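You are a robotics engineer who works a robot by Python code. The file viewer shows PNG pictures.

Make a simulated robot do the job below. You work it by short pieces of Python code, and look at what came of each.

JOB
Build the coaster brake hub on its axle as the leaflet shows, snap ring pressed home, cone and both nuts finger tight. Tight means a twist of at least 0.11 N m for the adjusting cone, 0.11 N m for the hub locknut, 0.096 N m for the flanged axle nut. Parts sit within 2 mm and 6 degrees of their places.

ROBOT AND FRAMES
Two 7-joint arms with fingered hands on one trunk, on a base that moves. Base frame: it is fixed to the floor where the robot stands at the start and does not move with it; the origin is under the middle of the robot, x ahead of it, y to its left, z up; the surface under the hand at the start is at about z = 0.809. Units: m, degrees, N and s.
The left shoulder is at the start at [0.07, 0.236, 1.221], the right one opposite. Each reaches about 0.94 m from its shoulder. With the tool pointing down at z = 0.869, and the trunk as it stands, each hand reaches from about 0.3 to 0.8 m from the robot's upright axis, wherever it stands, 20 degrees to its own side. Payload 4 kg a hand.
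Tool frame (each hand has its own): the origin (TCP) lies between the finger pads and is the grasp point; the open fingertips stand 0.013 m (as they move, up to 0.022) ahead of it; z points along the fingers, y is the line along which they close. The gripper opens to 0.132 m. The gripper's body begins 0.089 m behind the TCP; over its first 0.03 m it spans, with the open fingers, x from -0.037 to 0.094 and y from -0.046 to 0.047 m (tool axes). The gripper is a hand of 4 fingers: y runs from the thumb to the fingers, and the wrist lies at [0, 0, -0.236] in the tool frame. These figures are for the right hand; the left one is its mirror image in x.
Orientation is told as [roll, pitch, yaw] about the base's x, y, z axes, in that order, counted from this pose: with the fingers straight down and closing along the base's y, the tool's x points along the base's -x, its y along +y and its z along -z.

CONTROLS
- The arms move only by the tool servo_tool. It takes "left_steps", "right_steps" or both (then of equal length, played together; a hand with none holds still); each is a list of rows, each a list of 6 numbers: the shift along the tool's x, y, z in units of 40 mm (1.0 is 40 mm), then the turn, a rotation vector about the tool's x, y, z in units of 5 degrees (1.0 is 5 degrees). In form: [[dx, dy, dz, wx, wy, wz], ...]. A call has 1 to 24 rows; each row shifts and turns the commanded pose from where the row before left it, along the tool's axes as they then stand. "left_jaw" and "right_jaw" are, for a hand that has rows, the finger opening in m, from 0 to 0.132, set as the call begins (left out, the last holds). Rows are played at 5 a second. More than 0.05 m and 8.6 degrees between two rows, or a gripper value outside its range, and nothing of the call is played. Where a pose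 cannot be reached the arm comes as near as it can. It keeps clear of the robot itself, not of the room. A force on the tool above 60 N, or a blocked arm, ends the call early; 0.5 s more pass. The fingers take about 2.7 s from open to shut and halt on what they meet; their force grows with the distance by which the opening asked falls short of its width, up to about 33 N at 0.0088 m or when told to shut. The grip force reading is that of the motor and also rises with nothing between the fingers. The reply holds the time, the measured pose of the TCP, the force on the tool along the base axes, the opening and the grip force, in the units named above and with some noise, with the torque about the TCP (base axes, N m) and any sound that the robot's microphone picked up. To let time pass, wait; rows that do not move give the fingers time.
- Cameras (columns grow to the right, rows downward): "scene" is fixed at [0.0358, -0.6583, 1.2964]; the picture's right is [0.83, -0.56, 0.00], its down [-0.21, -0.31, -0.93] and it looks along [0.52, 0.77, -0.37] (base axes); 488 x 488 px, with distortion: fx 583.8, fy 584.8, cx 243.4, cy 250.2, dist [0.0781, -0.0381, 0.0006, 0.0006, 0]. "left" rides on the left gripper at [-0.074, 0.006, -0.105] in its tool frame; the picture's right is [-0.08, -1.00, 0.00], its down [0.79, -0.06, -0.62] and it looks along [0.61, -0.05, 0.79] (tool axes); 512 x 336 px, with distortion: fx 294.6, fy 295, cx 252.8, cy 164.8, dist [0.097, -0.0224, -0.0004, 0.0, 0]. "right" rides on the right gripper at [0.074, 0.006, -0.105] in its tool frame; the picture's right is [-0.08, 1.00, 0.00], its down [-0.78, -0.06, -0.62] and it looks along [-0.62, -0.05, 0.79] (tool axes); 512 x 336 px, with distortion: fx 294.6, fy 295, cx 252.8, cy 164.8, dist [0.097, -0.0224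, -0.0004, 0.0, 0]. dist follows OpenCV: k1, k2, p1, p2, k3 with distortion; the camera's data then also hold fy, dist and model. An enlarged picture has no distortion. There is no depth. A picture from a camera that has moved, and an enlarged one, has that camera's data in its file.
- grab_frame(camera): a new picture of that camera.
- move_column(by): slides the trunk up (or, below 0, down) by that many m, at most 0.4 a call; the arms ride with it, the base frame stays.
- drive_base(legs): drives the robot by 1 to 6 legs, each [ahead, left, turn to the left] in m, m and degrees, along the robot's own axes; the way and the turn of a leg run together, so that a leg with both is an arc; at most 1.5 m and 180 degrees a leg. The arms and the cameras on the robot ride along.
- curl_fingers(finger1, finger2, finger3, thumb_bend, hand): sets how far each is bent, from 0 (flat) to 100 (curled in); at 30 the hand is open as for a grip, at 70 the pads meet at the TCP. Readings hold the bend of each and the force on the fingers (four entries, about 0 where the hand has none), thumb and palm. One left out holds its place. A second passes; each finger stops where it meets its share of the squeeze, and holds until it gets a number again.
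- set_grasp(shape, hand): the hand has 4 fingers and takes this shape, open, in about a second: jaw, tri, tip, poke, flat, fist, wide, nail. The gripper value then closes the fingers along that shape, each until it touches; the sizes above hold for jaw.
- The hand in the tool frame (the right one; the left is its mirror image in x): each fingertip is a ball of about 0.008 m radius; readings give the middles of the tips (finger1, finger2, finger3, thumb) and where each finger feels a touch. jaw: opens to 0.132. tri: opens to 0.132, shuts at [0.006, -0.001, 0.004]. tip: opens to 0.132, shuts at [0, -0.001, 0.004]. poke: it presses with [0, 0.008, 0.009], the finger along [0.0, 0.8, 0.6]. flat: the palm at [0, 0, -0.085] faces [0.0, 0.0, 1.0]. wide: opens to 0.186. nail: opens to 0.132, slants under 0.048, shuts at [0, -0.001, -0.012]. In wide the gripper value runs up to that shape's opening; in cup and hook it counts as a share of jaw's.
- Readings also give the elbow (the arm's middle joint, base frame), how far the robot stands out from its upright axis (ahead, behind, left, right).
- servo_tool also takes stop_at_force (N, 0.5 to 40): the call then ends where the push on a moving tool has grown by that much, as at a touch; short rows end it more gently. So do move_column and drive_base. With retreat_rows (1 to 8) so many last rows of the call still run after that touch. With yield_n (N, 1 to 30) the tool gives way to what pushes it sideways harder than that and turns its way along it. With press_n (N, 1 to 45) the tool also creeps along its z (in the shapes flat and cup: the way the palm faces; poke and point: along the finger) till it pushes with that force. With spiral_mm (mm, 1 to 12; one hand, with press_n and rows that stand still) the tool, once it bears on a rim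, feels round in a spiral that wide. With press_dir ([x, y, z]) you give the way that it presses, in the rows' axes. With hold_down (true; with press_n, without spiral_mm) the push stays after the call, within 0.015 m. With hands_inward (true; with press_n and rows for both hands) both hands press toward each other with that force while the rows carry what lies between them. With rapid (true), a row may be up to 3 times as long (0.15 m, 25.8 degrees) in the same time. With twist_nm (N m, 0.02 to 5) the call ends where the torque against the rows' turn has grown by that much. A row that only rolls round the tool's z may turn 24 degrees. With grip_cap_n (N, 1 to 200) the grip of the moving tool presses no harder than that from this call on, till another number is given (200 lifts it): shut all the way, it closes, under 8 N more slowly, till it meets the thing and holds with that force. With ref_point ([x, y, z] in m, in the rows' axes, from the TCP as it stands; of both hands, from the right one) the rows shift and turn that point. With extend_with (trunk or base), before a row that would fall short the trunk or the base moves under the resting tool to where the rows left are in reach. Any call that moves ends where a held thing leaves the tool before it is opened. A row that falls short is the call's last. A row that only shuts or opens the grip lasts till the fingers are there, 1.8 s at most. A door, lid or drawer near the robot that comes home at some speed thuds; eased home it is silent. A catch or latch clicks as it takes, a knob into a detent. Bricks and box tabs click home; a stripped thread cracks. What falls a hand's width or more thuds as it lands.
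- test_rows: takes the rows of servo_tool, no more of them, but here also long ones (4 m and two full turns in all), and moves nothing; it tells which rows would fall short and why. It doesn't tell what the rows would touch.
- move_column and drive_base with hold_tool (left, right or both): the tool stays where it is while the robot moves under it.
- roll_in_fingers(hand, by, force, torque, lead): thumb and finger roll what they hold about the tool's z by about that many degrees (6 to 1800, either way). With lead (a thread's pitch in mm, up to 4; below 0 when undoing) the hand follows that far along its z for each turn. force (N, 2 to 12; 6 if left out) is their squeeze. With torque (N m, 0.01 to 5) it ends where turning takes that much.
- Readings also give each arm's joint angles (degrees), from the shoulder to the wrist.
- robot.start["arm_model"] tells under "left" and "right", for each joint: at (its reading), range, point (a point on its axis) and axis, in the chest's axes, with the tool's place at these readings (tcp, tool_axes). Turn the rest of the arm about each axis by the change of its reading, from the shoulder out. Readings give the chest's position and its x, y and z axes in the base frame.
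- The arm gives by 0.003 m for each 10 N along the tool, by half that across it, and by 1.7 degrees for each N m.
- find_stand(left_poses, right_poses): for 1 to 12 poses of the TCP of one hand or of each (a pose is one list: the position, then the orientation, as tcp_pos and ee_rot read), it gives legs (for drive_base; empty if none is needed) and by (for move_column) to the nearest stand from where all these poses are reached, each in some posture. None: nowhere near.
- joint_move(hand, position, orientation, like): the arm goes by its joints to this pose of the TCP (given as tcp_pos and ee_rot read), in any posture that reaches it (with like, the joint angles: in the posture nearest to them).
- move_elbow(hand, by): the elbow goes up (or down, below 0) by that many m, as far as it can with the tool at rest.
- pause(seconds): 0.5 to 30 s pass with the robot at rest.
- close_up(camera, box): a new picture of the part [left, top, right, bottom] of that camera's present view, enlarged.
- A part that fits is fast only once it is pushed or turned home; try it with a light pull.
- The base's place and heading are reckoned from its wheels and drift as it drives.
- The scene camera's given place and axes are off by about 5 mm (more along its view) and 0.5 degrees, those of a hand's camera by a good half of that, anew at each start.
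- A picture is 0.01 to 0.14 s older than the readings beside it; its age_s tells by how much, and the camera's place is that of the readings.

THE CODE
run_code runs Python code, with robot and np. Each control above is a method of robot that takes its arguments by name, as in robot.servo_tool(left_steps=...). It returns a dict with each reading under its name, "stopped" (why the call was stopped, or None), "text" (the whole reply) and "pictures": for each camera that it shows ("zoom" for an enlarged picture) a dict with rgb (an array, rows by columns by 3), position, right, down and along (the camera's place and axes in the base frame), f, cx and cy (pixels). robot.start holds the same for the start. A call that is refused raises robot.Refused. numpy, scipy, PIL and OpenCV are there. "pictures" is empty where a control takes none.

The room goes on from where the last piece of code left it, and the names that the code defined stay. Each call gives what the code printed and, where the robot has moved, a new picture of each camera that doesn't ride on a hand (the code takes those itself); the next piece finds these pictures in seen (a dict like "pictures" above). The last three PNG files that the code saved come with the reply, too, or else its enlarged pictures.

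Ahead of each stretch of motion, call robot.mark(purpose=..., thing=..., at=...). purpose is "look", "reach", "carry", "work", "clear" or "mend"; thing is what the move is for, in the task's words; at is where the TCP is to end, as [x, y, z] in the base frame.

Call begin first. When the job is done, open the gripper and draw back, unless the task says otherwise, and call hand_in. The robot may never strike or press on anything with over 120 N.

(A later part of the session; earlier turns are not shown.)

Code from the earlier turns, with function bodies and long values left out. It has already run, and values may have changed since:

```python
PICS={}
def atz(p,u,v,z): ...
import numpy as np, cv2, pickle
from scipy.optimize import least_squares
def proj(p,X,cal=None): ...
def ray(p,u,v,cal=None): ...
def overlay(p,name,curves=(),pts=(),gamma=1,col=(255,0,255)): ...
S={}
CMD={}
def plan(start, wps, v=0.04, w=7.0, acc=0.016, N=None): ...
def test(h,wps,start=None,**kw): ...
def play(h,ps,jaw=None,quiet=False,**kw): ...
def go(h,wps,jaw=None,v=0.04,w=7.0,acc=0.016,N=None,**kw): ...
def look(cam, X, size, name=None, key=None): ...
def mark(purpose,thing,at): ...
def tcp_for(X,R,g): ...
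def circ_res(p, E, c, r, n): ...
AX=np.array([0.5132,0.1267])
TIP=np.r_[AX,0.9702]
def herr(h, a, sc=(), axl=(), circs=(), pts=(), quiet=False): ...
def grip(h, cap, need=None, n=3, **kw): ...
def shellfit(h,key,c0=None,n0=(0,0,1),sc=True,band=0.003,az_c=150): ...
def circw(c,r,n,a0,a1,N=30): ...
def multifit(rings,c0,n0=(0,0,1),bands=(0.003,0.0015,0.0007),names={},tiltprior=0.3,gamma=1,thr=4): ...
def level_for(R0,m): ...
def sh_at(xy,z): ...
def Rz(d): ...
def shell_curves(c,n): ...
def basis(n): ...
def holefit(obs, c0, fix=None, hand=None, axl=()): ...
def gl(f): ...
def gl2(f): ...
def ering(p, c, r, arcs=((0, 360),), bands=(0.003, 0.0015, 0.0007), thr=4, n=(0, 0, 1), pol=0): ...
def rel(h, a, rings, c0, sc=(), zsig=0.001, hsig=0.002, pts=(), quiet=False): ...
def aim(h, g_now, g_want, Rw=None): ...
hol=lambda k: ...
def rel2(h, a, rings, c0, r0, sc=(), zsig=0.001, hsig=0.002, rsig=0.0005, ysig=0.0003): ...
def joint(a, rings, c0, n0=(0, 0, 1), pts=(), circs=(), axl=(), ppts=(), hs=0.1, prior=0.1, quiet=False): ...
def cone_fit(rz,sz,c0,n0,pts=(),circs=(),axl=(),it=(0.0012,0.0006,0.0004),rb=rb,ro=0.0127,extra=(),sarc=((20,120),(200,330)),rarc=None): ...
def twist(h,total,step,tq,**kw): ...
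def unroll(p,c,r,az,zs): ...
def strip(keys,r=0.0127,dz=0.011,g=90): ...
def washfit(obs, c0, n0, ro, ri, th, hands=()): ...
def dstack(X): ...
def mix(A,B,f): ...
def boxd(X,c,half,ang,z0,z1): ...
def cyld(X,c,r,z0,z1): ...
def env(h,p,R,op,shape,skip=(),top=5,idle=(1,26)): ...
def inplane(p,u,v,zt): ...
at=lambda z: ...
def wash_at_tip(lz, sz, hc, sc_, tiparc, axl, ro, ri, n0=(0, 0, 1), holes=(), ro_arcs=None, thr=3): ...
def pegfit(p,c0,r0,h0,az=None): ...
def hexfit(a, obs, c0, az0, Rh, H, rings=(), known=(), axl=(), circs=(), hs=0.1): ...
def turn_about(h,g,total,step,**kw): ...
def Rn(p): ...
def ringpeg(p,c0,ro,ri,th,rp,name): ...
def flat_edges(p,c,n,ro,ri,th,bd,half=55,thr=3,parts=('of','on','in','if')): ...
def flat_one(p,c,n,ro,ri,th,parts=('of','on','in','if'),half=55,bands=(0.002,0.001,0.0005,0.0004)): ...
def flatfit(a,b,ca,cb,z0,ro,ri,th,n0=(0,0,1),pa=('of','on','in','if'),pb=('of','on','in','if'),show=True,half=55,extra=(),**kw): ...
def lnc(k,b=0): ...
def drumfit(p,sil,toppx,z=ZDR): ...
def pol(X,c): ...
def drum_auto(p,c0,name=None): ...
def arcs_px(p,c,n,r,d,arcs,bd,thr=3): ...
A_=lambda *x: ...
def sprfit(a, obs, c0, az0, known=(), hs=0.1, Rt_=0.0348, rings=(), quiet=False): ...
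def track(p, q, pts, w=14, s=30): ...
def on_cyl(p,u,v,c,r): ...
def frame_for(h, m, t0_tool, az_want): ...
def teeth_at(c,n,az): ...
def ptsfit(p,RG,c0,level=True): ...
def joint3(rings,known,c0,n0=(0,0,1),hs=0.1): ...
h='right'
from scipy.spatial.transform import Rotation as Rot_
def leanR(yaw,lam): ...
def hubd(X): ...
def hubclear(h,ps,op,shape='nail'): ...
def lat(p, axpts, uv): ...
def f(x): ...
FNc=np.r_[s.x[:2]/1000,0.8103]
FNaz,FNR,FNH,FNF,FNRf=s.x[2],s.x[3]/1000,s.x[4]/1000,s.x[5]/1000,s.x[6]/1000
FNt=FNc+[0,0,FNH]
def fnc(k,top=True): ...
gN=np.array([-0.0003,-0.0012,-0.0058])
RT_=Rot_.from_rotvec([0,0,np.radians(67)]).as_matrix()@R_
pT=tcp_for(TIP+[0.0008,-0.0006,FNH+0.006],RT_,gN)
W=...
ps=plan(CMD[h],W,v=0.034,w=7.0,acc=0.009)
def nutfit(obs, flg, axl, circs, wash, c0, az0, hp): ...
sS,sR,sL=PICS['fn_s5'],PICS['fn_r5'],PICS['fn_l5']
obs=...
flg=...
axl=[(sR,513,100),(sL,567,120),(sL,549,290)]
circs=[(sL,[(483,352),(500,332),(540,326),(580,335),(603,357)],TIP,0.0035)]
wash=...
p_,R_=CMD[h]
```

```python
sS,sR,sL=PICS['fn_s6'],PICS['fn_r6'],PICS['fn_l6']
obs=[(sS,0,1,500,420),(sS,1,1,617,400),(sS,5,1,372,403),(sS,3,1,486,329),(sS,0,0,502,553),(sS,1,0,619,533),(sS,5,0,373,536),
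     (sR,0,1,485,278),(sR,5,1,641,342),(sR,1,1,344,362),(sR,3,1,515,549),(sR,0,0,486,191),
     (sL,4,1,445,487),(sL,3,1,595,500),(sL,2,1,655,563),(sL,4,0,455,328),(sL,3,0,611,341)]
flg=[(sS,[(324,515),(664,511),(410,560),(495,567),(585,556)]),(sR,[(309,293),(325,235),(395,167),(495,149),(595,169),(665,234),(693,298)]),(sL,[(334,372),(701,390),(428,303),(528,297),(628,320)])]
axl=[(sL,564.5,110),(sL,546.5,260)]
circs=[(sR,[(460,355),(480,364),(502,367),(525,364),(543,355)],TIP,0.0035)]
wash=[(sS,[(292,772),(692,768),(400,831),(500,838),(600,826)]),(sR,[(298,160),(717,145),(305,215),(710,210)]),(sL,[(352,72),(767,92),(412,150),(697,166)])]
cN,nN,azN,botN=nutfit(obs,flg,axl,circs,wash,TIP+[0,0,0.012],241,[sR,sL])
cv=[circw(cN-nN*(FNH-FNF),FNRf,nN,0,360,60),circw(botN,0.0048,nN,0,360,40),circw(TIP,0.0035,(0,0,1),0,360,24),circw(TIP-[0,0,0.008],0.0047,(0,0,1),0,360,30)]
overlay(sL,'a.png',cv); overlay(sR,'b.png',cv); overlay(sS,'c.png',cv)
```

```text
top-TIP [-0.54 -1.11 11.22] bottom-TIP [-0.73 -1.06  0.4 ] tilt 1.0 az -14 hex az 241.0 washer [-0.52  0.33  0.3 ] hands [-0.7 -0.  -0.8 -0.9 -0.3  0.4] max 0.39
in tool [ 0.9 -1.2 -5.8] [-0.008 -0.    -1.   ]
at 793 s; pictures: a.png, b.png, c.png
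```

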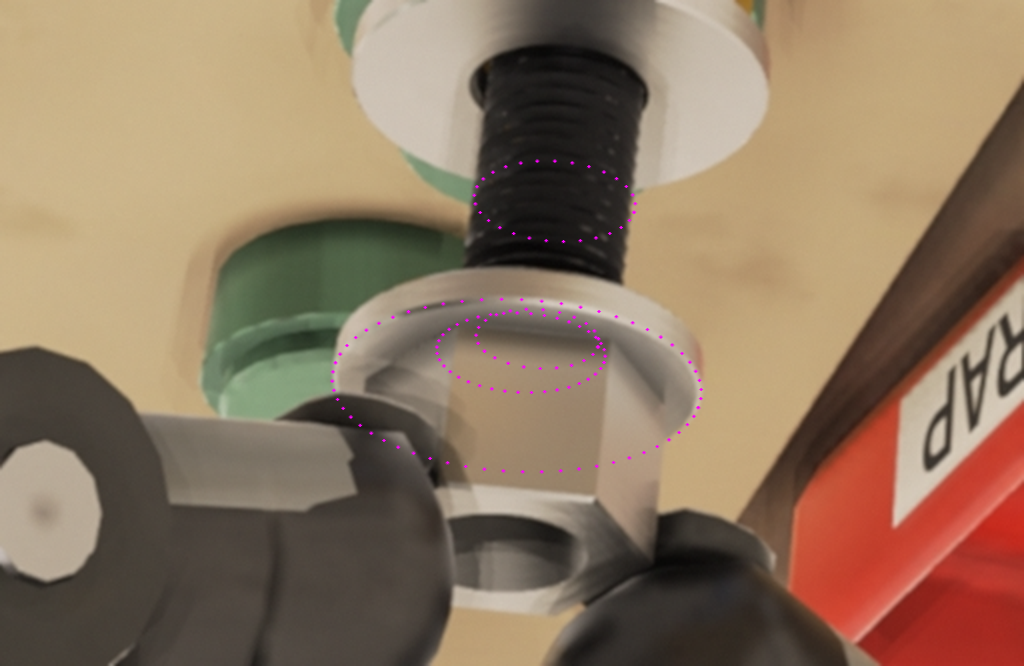

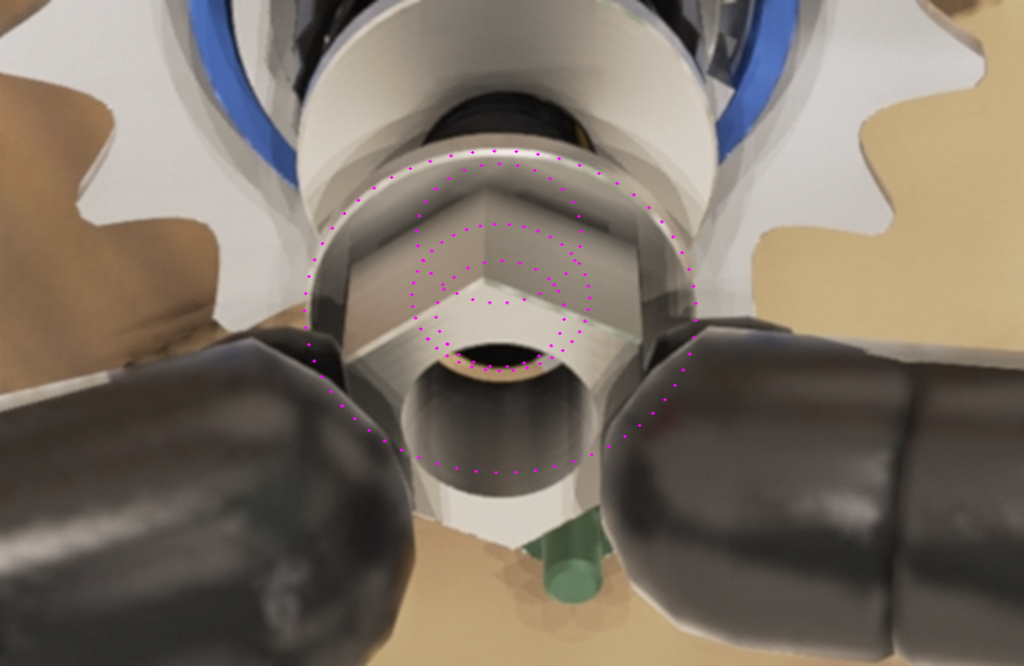

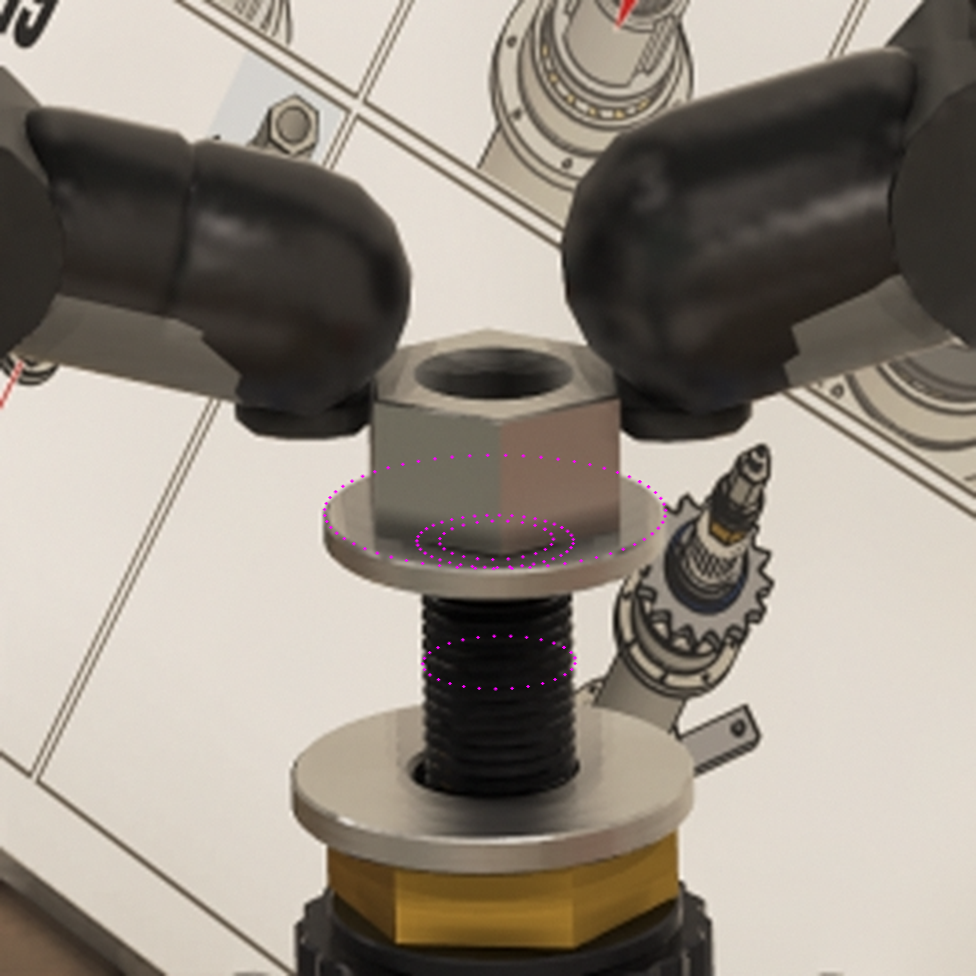

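```python
a=PICS['fn_r3']
pts=[(fnc(5),482,177),(fnc(4),645,228),(fnc(3),669,369),(fnc(2),538,453),(fnc(1),382,407),(fnc(0),345,272),(fnc(5,False),483,88)]
e=herr(h,a,pts=pts)
bb=A_((450,258),(480,274),(512,279),(545,274),(570,260)); tb=A_((413,325),(608,320),(511,243),(511,401),(440,270),(580,378))
print('bore bottom radius',(circ_res(a,bb,FNc,0.0048,(0,0,1))*1000+4.8).round(2),'top',(circ_res(a,tb,FNt,0.0048,(0,0,1))*1000+4.8).round(2))
for v in (0,):
    X=[atz(a,u,v_,0.8103)-FNc for u,v_ in bb]; print([round(float(np.hypot(*x[:2]))*1000,2) for x in X])
    X=[atz(a,u,v_,FNt[2])-FNt for u,v_ in tb]; print([round(float(np.hypot(*x[:2]))*1000,2) for x in X])
look('right',TIP+[0,0,0.004],0.025,'b.png','fn_r6b')
```

```text
hand err [ 0.1 -0.   0.7] res [] 0.35
bore bottom radius [4.61 4.45 4.36 4.3  4.38] top [4.78 4.8  4.83 4.61 4.92 4.63]
[5.03, 5.24, 5.36, 5.42, 5.29]
[4.82, 4.8, 4.76, 5.05, 4.67, 5.01]
at 793 s; pictures: b.png
```

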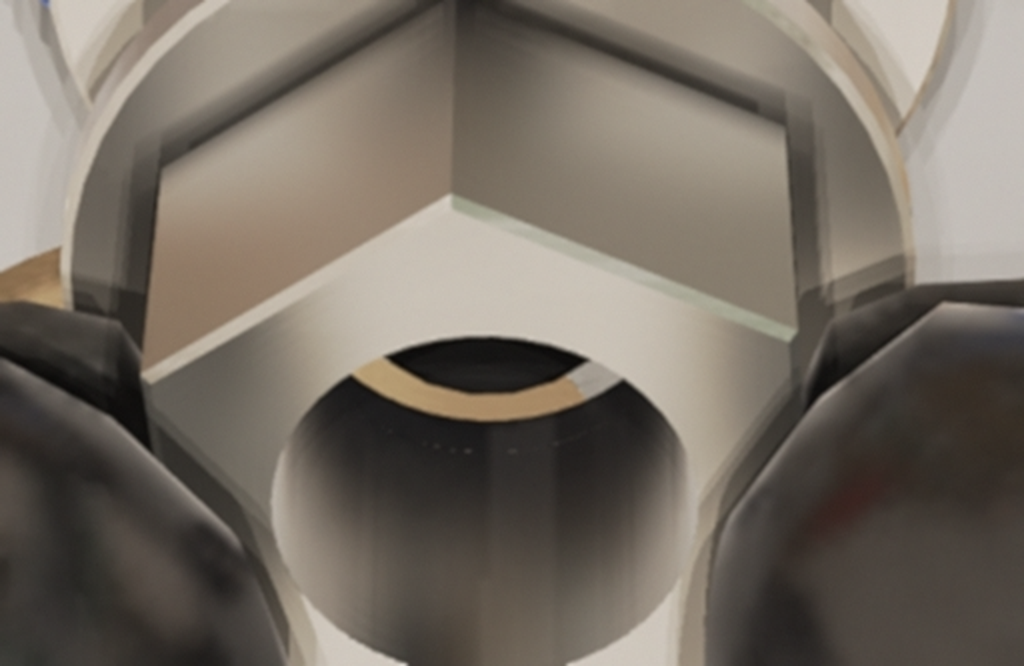

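```python
p_,R_=CMD[h]
r=play(h,[(p_+np.array([0.00055,0.0008,0.0]),R_),(p_+np.array([0.00055,0.0008,-0.0004]),R_)])
look('scene',TIP+[0,0,0.003],0.06,'a.png','fn_s7')
look('right',TIP+[0,0,0.003],0.055,'b.png','fn_r7')
look('left',TIP+[0,0,0.002],0.06,'c.png','fn_l7')
```

```text
t=793.2 right pos [0.5125, 0.1278, 0.9744] rot [1.1, -0.2, 61.0] F [-0.3, 0.7, -0.4] M [0.03, 0.02, 0.0] open 0.0083 grip 4.6 ff [0.0, 4.4, 0.0, 0.0, 4.4, 0.0] stopped None
   tips [[0.0225, 0.082, 0.0028], [-0.0002, 0.0121, -0.0103], [-0.0234, 0.0827, 0.001], [-0.0001, -0.0155, -0.012]] bend [22.0, 73.0, 21.0, 57.0] q [115.5, -12.3, -113.9, 74.1, -67.1, 32.4, 26.9]
   meas-cmd mm [-1.7  0.5 -1.9] deg [ 0.22 -0.01  0.  ]
    ["right joints allow a turn about the tool's z of: [150.0, -110.0]"]
at 793 s; pictures: scene, a.png, b.png, c.png
```

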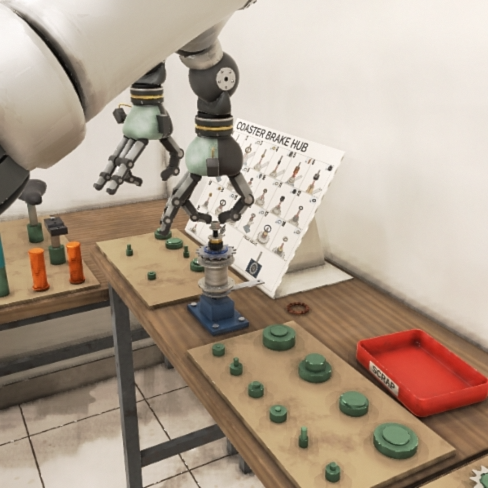

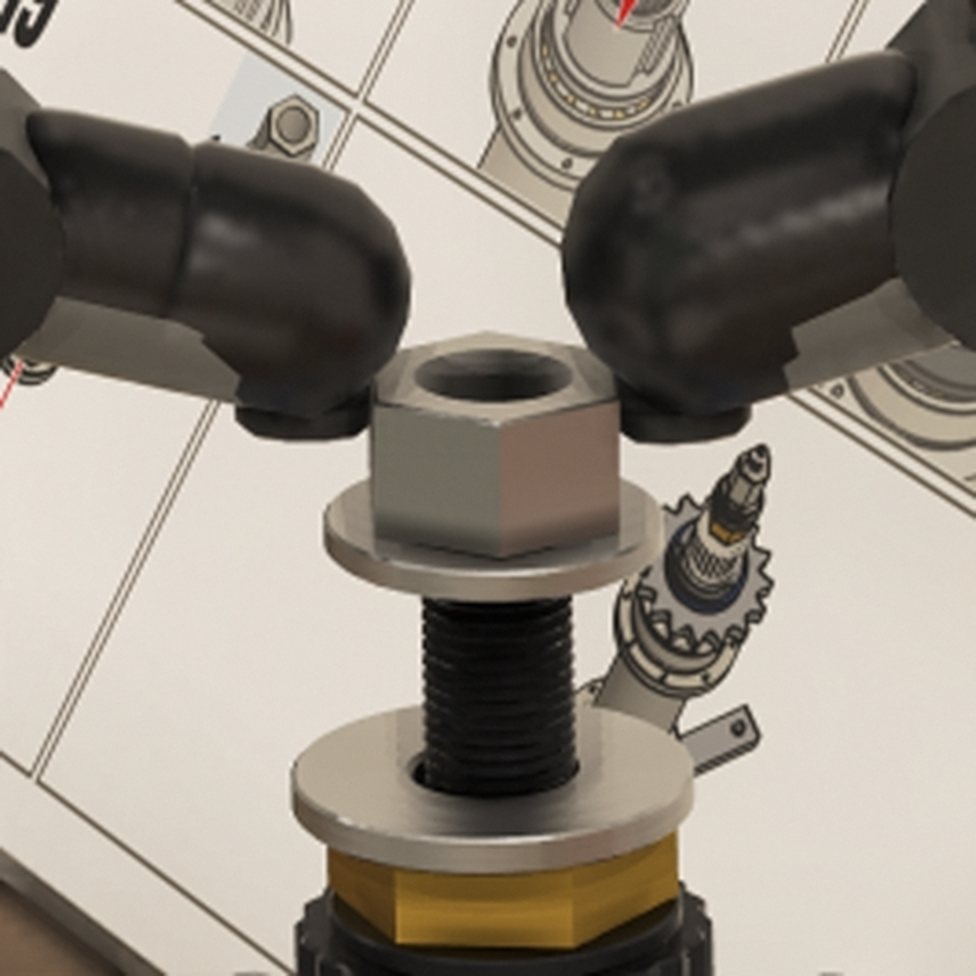

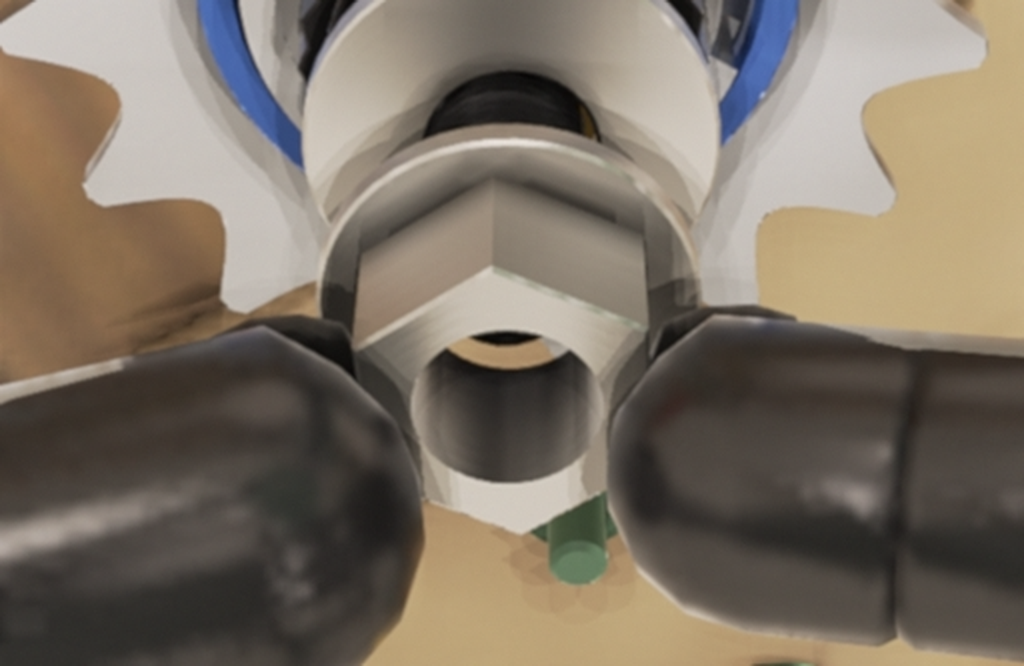

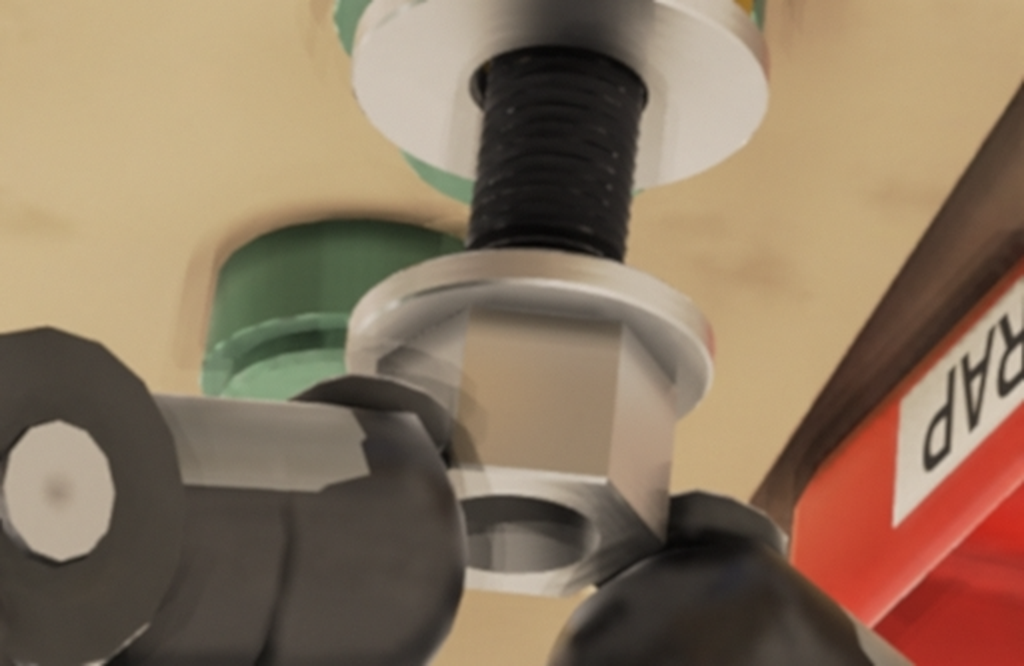

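```python
p_,R_=CMD[h]
p1_=p_+np.array([0.0001,0.00015,0])
dz=[0.5,1.2,2.0,3.0,4.3,6.0,7.6,8.8,9.7,10.4,11.0,11.6,12.2,12.8,13.4]
cmd_before=(p1_.copy(),R_.copy())
r=play(h,[(p1_-[0,0,d/1000],R_) for d in dz],stop_at_force=2.2)
look('scene',TIP+[0,0,-0.006],0.06,'a.png','fn_s8')
look('right',TIP+[0,0,-0.004],0.055,'b.png','fn_r8')
look('left',TIP+[0,0,-0.006],0.06,'c.png','fn_l8')
```

```text
t=796.1 right pos [0.5116, 0.1276, 0.9643] rot [1.1, -0.2, 61.0] F [-0.4, 0.5, 0.7] M [-0.04, 0.01, 0.02] open 0.0079 grip 5.5 ff [0.0, 4.2, 0.0, 0.0, 4.0, 0.1] stopped stopped in row 12 (right hand): the force on the tool changed by as much as was asked; the commanded pose now lies on the row's line, as far along as the tool got
   tips [[0.0225, 0.082, 0.0028], [-0.0002, 0.0121, -0.0103], [-0.0229, 0.0817, 0.0022], [-0.0001, -0.0155, -0.012]] bend [22.0, 73.0, 22.0, 57.0] q [114.5, -12.3, -114.2, 74.3, -66.6, 31.4, 27.1]
   meas-cmd mm [0. 0. 0.] deg [0. 0. 0.]
    ["right joints allow a turn about the tool's z of: [150.0, -110.0]", "stopped in row 12 (right hand): the force on the tool changed by as much as was asked; the commanded pose now lies on the row's line, as far along as the tool got"]
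at 796 s; pictures: scene, a.png, b.png, c.png
```

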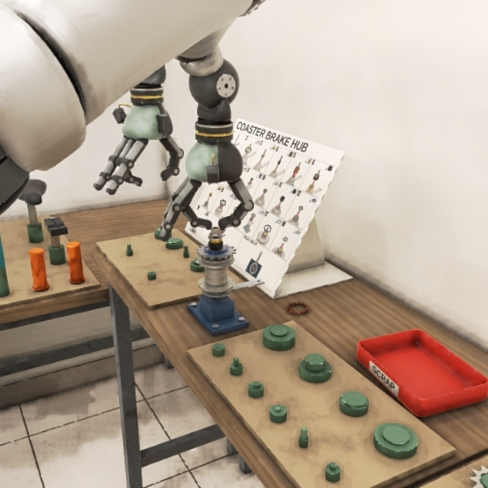

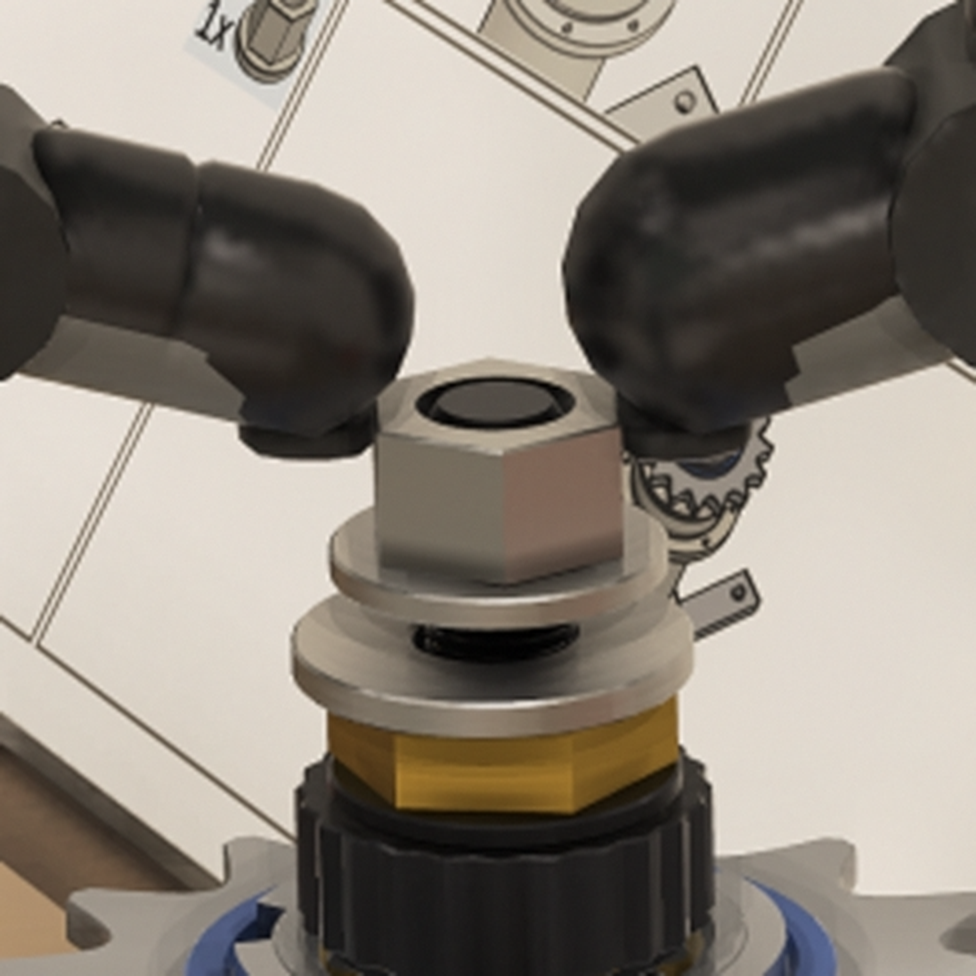

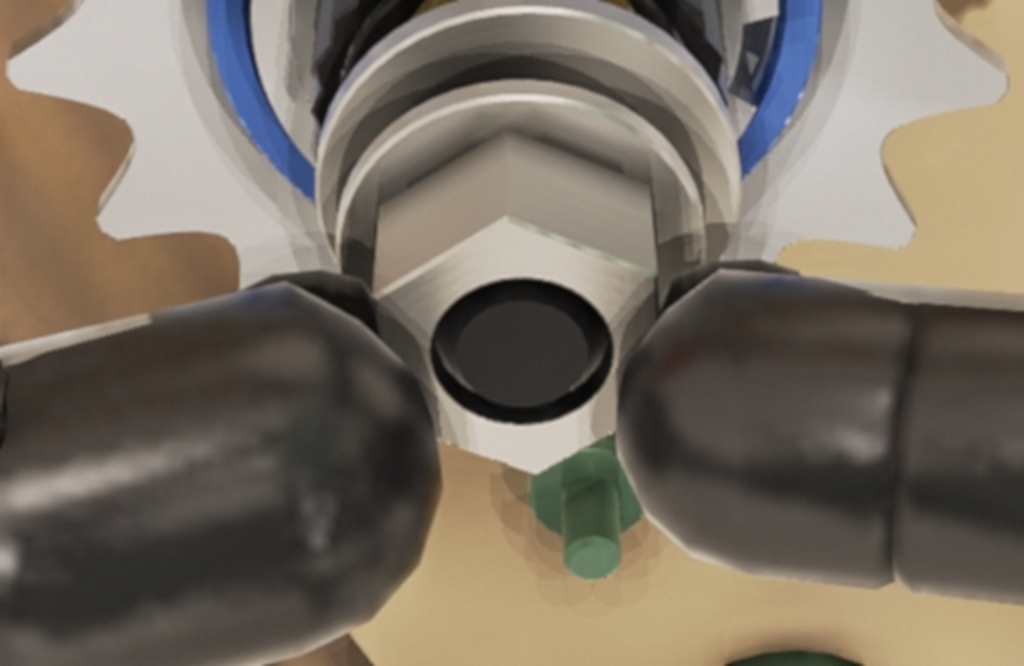

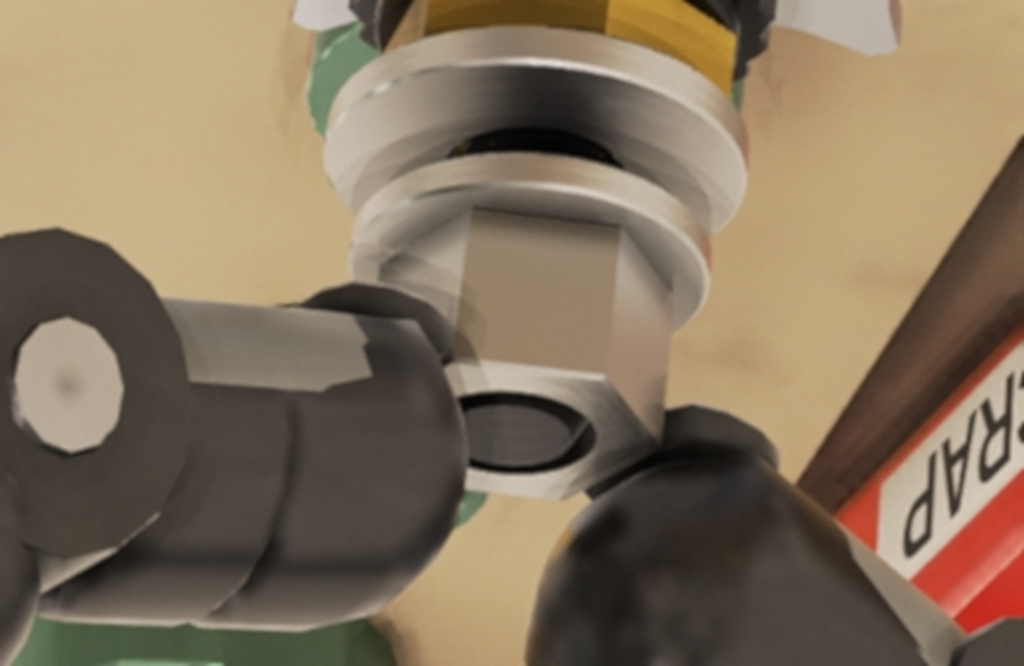

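```python
gP=np.array([0.0006,-0.00135,-0.005])
def stroke_poses(deg,dz,step=24,start=None):
    p,Rc=start or CMD[h]; X=p+Rc@gP
    n=int(np.ceil(abs(deg)/step-1e-9))+1
    w=np.ones(n); w[0]=w[-1]=0.5; th=np.cumsum(w)/w.sum()
    out=[]
    for t in th:
        Q=Rc@Rz(deg*t); out.append((X-Q@gP-np.array([0,0,dz*t]),Q))
    return out
def gap_now(key=None,name='a.png'):
    p=look('scene',TIP+[0,0,-0.006],0.06,name,key or 'tmp'); return PICS[key or 'tmp']
mark('work','flanged axle nut',CMD[h][0]-[0,0,0.0044])
ps=stroke_poses(120,0.0005)
try:
    r=play(h,ps,twist_nm=0.07)
except robot.Refused as e: print('refused',e)
gap_now('fn_s9')
look('right',TIP+[0,0,-0.004],0.055,'b.png','fn_r9')
```

```text
t=797.7 right pos [0.5154, 0.1267, 0.9645] rot [-0.5, 0.9, -59.0] F [-1.5, -2.6, 3.0] M [0.02, 0.03, 0.03] open 0.0078 grip 5.0 ff [0.1, 3.7, 0.1, 0.0, 6.7, 0.1] stopped None
   tips [[0.0225, 0.082, 0.0028], [0.0005, 0.0111, -0.0105], [-0.0229, 0.0817, 0.0022], [-0.0001, -0.0155, -0.012]] bend [22.0, 73.0, 22.0, 57.0] q [111.3, -12.1, -111.0, 71.7, -71.5, 28.5, 143.7]
   meas-cmd mm [1.4 0.1 0.7] deg [-0.19  0.03  0.  ]
    ["right joints allow a turn about the tool's z of: [30.0, -130.0]"]
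at 798 s; pictures: scene, a.png, b.png
```

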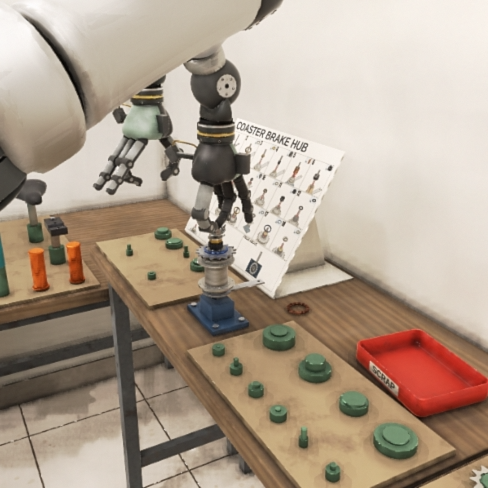

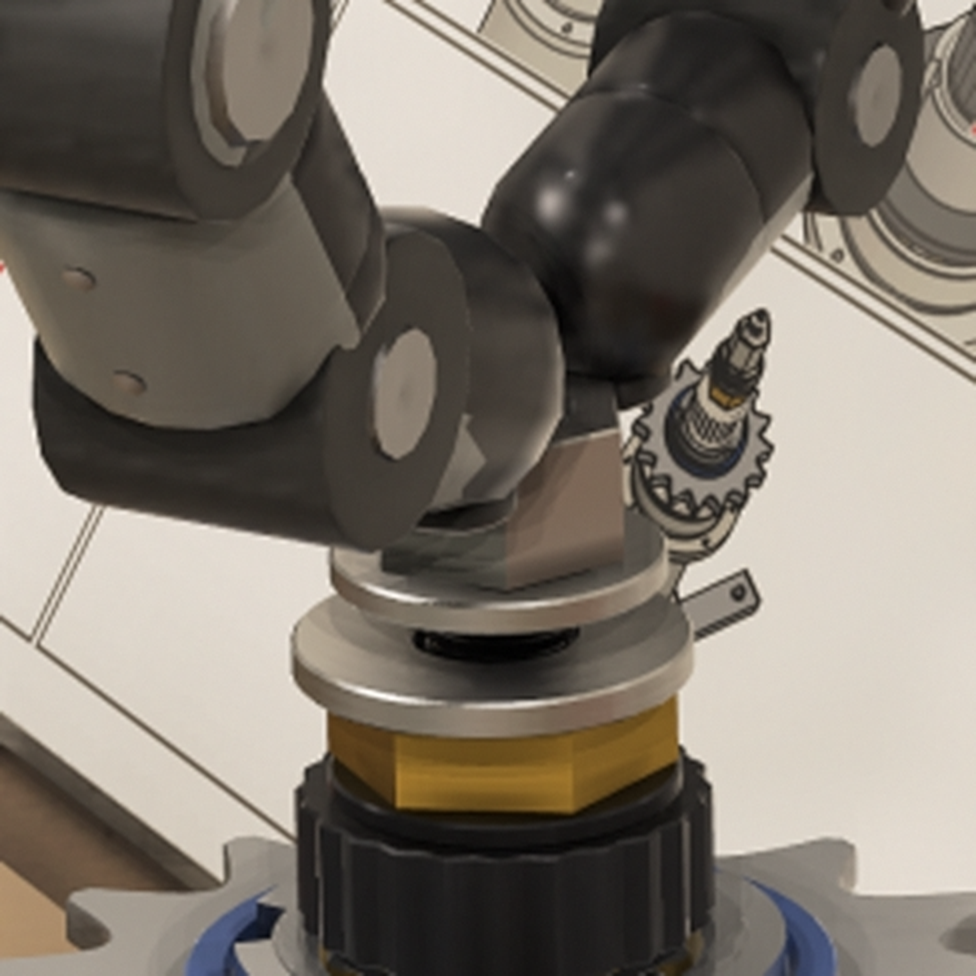

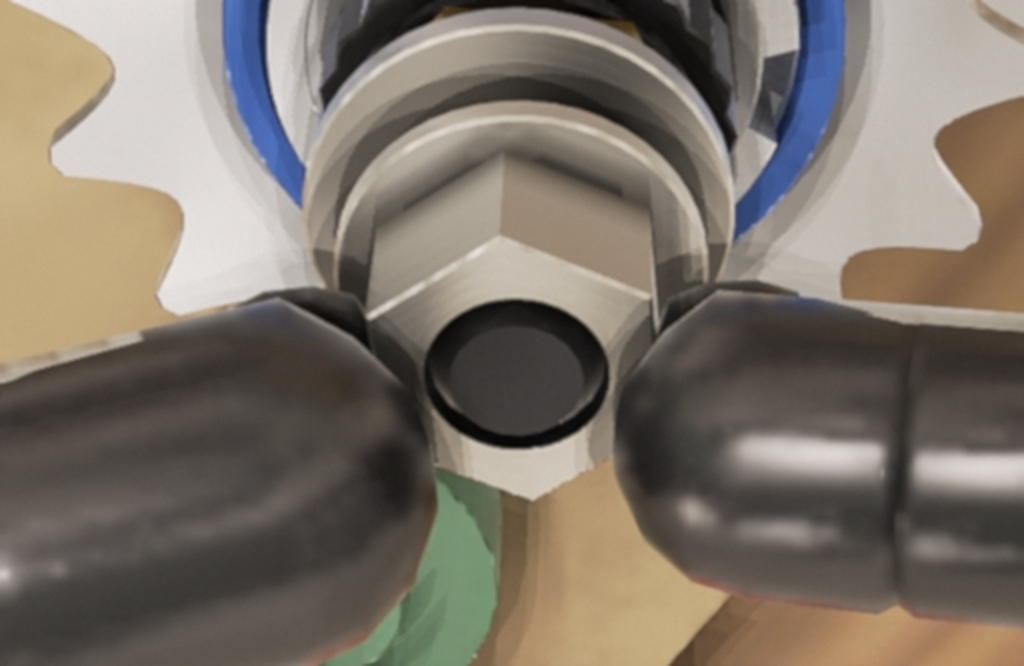

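```python
p_,R_=CMD[h]
for deg in (-180,-240):
    ps=stroke_poses(deg,0)
    t=test(h,ps)['text']; print(deg,t[:400])
print(robot.start['arm_model']['right'].keys() if hasattr(robot.start['arm_model']['right'],'keys') else '')
print(robot.start['arm_model']['right'])
print(S['left_tcp_pos'],S['left_fingertips'])
```

```text
every row is in reach
right fingertips at the last pose, as now bent (base frame): [[0.454, 0.064, 0.963], [0.503, 0.12, 0.976], [0.43, 0.104, 0.964], [0.525, 0.134, 0.977]]
-180 every row is in reach
right fingertips at the last pose, as now bent (base frame): [[0.454, 0.064, 0.963], [0.503, 0.12, 0.976], [0.43, 0.104, 0.964], [0.525, 0.134, 0.977]]
every row is in reach
right fingertips at the last pose, as now bent (base frame): [[0.537, 0.043, 0.961], [0.513, 0.114, 0.976], [0.491, 0.043, 0.962], [0.513, 0.14, 0.977]]
-240 every row is in reach
right fingertips at the last pose, as now bent (base frame): [[0.537, 0.043, 0.961], [0.513, 0.114, 0.976], [0.491, 0.043, 0.962], [0.513, 0.14, 0.977]]
dict_keys(['at', 'range', 'point', 'axis', 'slides', 'tcp', 'tool_axes'])
{'at': [144.09, 32.4, -113.86, 109.51, -83.7, 44.13, 69.86], 'range': [[-66.0, 170.0], [-23.0, 147.0], [-147.0, 147.0], [2.0, 144.0], [-84.0, 84.0], [-115.0, 115.0], [-172.0, 172.0]], 'point': [[0.066, -0.1624, 0.0005], [0.066, -0.2356, 0.0005], [0.1173, -0.2914, 0.0719], [0.2565, -0.3975, 0.2436], [0.3937, -0.1512, 0.2442], [0.4453, -0.17, 0.1882], [0.4456, -0.17, 0.1332]], 'axis': [[0.0, -1.0, -0.0001], [0.8118, 0.0, -0.5839], [0.493, -0.5359, 0.6854], [-0.6159, 0.3415, 0.71], [0.6699, -0.2473, 0.7001], [0.3445, 0.9388, 0.0019], [0.0057, 0.0, -1.0]], 'slides': [False, False, False, False, False, False, False], 'tcp': [0.4466, -0.17, -0.0482], 'tool_axes': [[-1.0, 0.0001, -0.0057],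 [0.0001, 1.0, 0.0], [0.0057, 0.0, -1.0]]}
[0.5009, 0.3358, 0.9985] [[-0.0228, 0.1001, -0.0097], [-0.0001, 0.0304, -0.0106], [0.0235, 0.1021, -0.0125], [-0.0005, -0.0324, -0.0123]]
at 798 s; pictures: scene
```

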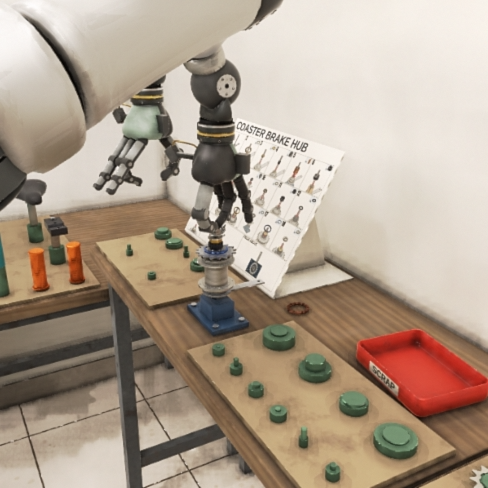

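```python
p_,R_=CMD[h]
Rbase=R_@Rz(-120); 
pbase=(p_+R_@gP+np.array([0,0,0.0005]))-Rbase@gP      # the pose of the first hold
gP=np.array([0.00095,-0.00115,-0.005])
XP=pbase+Rbase@gP                                      # pivot, nut top flush with the tip
ST=dict(th=120.0,drop=0.00033)
def ppose(th,drop,lift=0.0004):
    Q=Rbase@Rz(th); return (XP+np.array([0,0,lift-drop])-Q@gP,Q)
def arc(th0,th1,d0,d1,step=24,lift=0.0004):
    n=int(np.ceil(abs(th1-th0)/step-1e-9))+1
    w=np.ones(n); w[0]=w[-1]=0.5; t=np.cumsum(w)/w.sum()
    return [ppose(th0+(th1-th0)*s,d0+(d1-d0)*s,lift) for s in t]
back=arc(120,-180,ST['drop'],ST['drop'])
t=test(h,back)['text']; print(t[:300])
assert 'every row is in reach' in t
r=play(h,[CMD[h]]+back,jaw=0.016); ST['th']=-180
gap_now('fn_s10')
look('right',TIP+[0,0,-0.004],0.055,'b.png','fn_r10')
```

```text
every row is in reach
right fingertips at the last pose, as now bent (base frame): [[0.597, 0.105, 0.962], [0.524, 0.119, 0.976], [0.574, 0.065, 0.962], [0.501, 0.132, 0.978]]
every row is in reach
right fingertips at the last pose, as now bent (base frame): [[0.597, 0.105, 0.962], [0.524, 0.119, 0.976], [0.574, 0.065, 0.962], [0.501, 0.132, 0.978]]
t=802.7 right pos [0.5123, 0.1247, 0.9658] rot [-1.1, 0.2, -118.8] F [0.0, -0.4, 0.2] M [-0.03, -0.03, 0.03] open 0.015 grip 0.2 ff [0.0, 0.1, 0.0, 0.1, 0.0, 0.1] stopped None
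   tips [[0.0229, 0.1012, -0.0113], [-0.0004, 0.0155, -0.0106], [-0.0233, 0.0982, -0.008], [0.0002, -0.0174, -0.0119]] bend [1.0, 71.0, 5.0, 55.0] q [123.2, -15.2, -126.9, 79.2, -47.8, 40.0, -142.0]
   meas-cmd mm [-0.4 -0.1  1.5] deg [-0.  -0.   0.2]
    ["right joints allow a turn about the tool's z of: [330.0, -30.0]"]
at 803 s; pictures: scene, a.png, b.png
```

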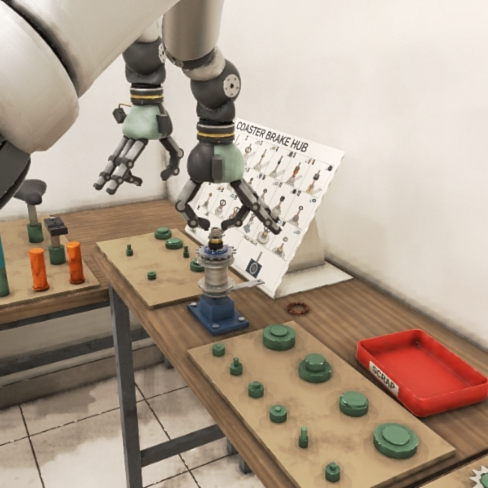

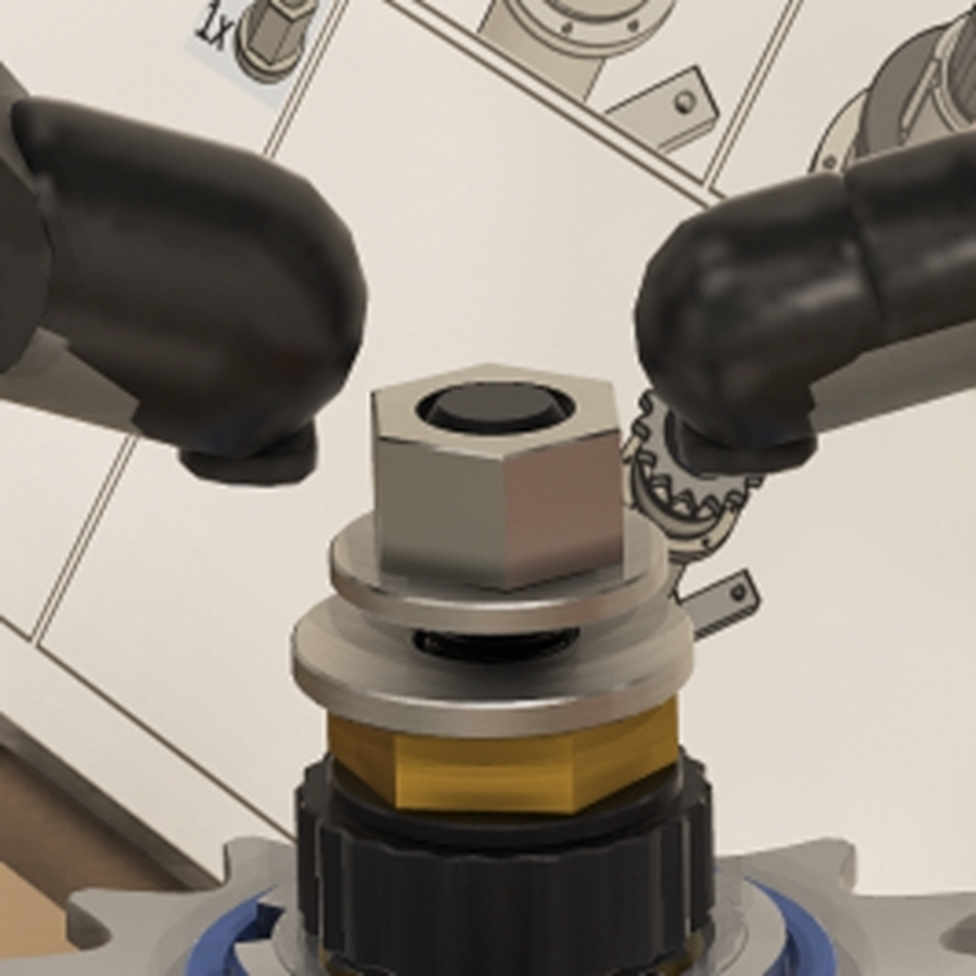

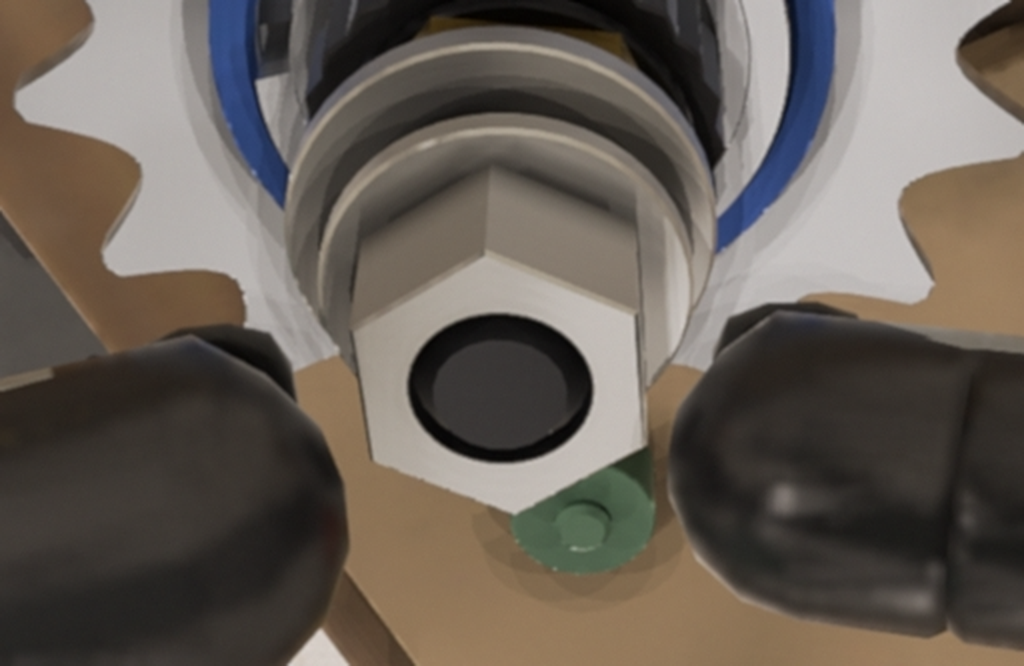

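```python
def fwd(th1,lift=0.0008,tq=0.07,cap=5):
    th0=ST['th']; d0=ST['drop']; d1=d0+(th1-th0)/360*0.001
    ps=[CMD[h]]+arc(th0,th1,d0,d1,lift=lift)
    r=play(h,ps,jaw=0.0,grip_cap_n=cap,twist_nm=tq)
    if not r['stopped']: ST['th']=th1; ST['drop']=d1
    return r
def bck(th1=-180,lift=0.0008,jaw=0.016):
    r=play(h,[CMD[h]]+arc(ST['th'],th1,ST['drop'],ST['drop'],lift=lift),jaw=jaw); ST['th']=th1; return r
r=fwd(120)
print(ST)
gap_now('fn_s11')
look('right',TIP+[0,0,-0.004],0.055,'b.png','fn_r11')
```

```text
t=806.7 right pos [0.5149, 0.1249, 0.9647] rot [-0.3, 1.1, -59.0] F [-1.3, 2.1, -0.2] M [0.0, -0.01, 0.01] open 0.0065 grip 4.9 ff [0.0, 5.2, 0.0, 0.1, 4.8, 0.0] stopped None
   tips [[0.0231, 0.0868, -0.0005], [0.0006, 0.0116, -0.01], [-0.0226, 0.0867, 0.0], [0.0004, -0.0146, -0.0121]] bend [16.0, 73.0, 16.0, 57.0] q [110.6, -11.4, -109.4, 72.0, -72.8, 27.0, 143.2]
   meas-cmd mm [ 1.3 -1.1  0.8] deg [ 0.08 -0.04  0.  ]
    ["right joints allow a turn about the tool's z of: [30.0, -140.0]"]
{'th': 120, 'drop': 0.0011633333333333335}
at 807 s; pictures: scene, a.png, b.png
```

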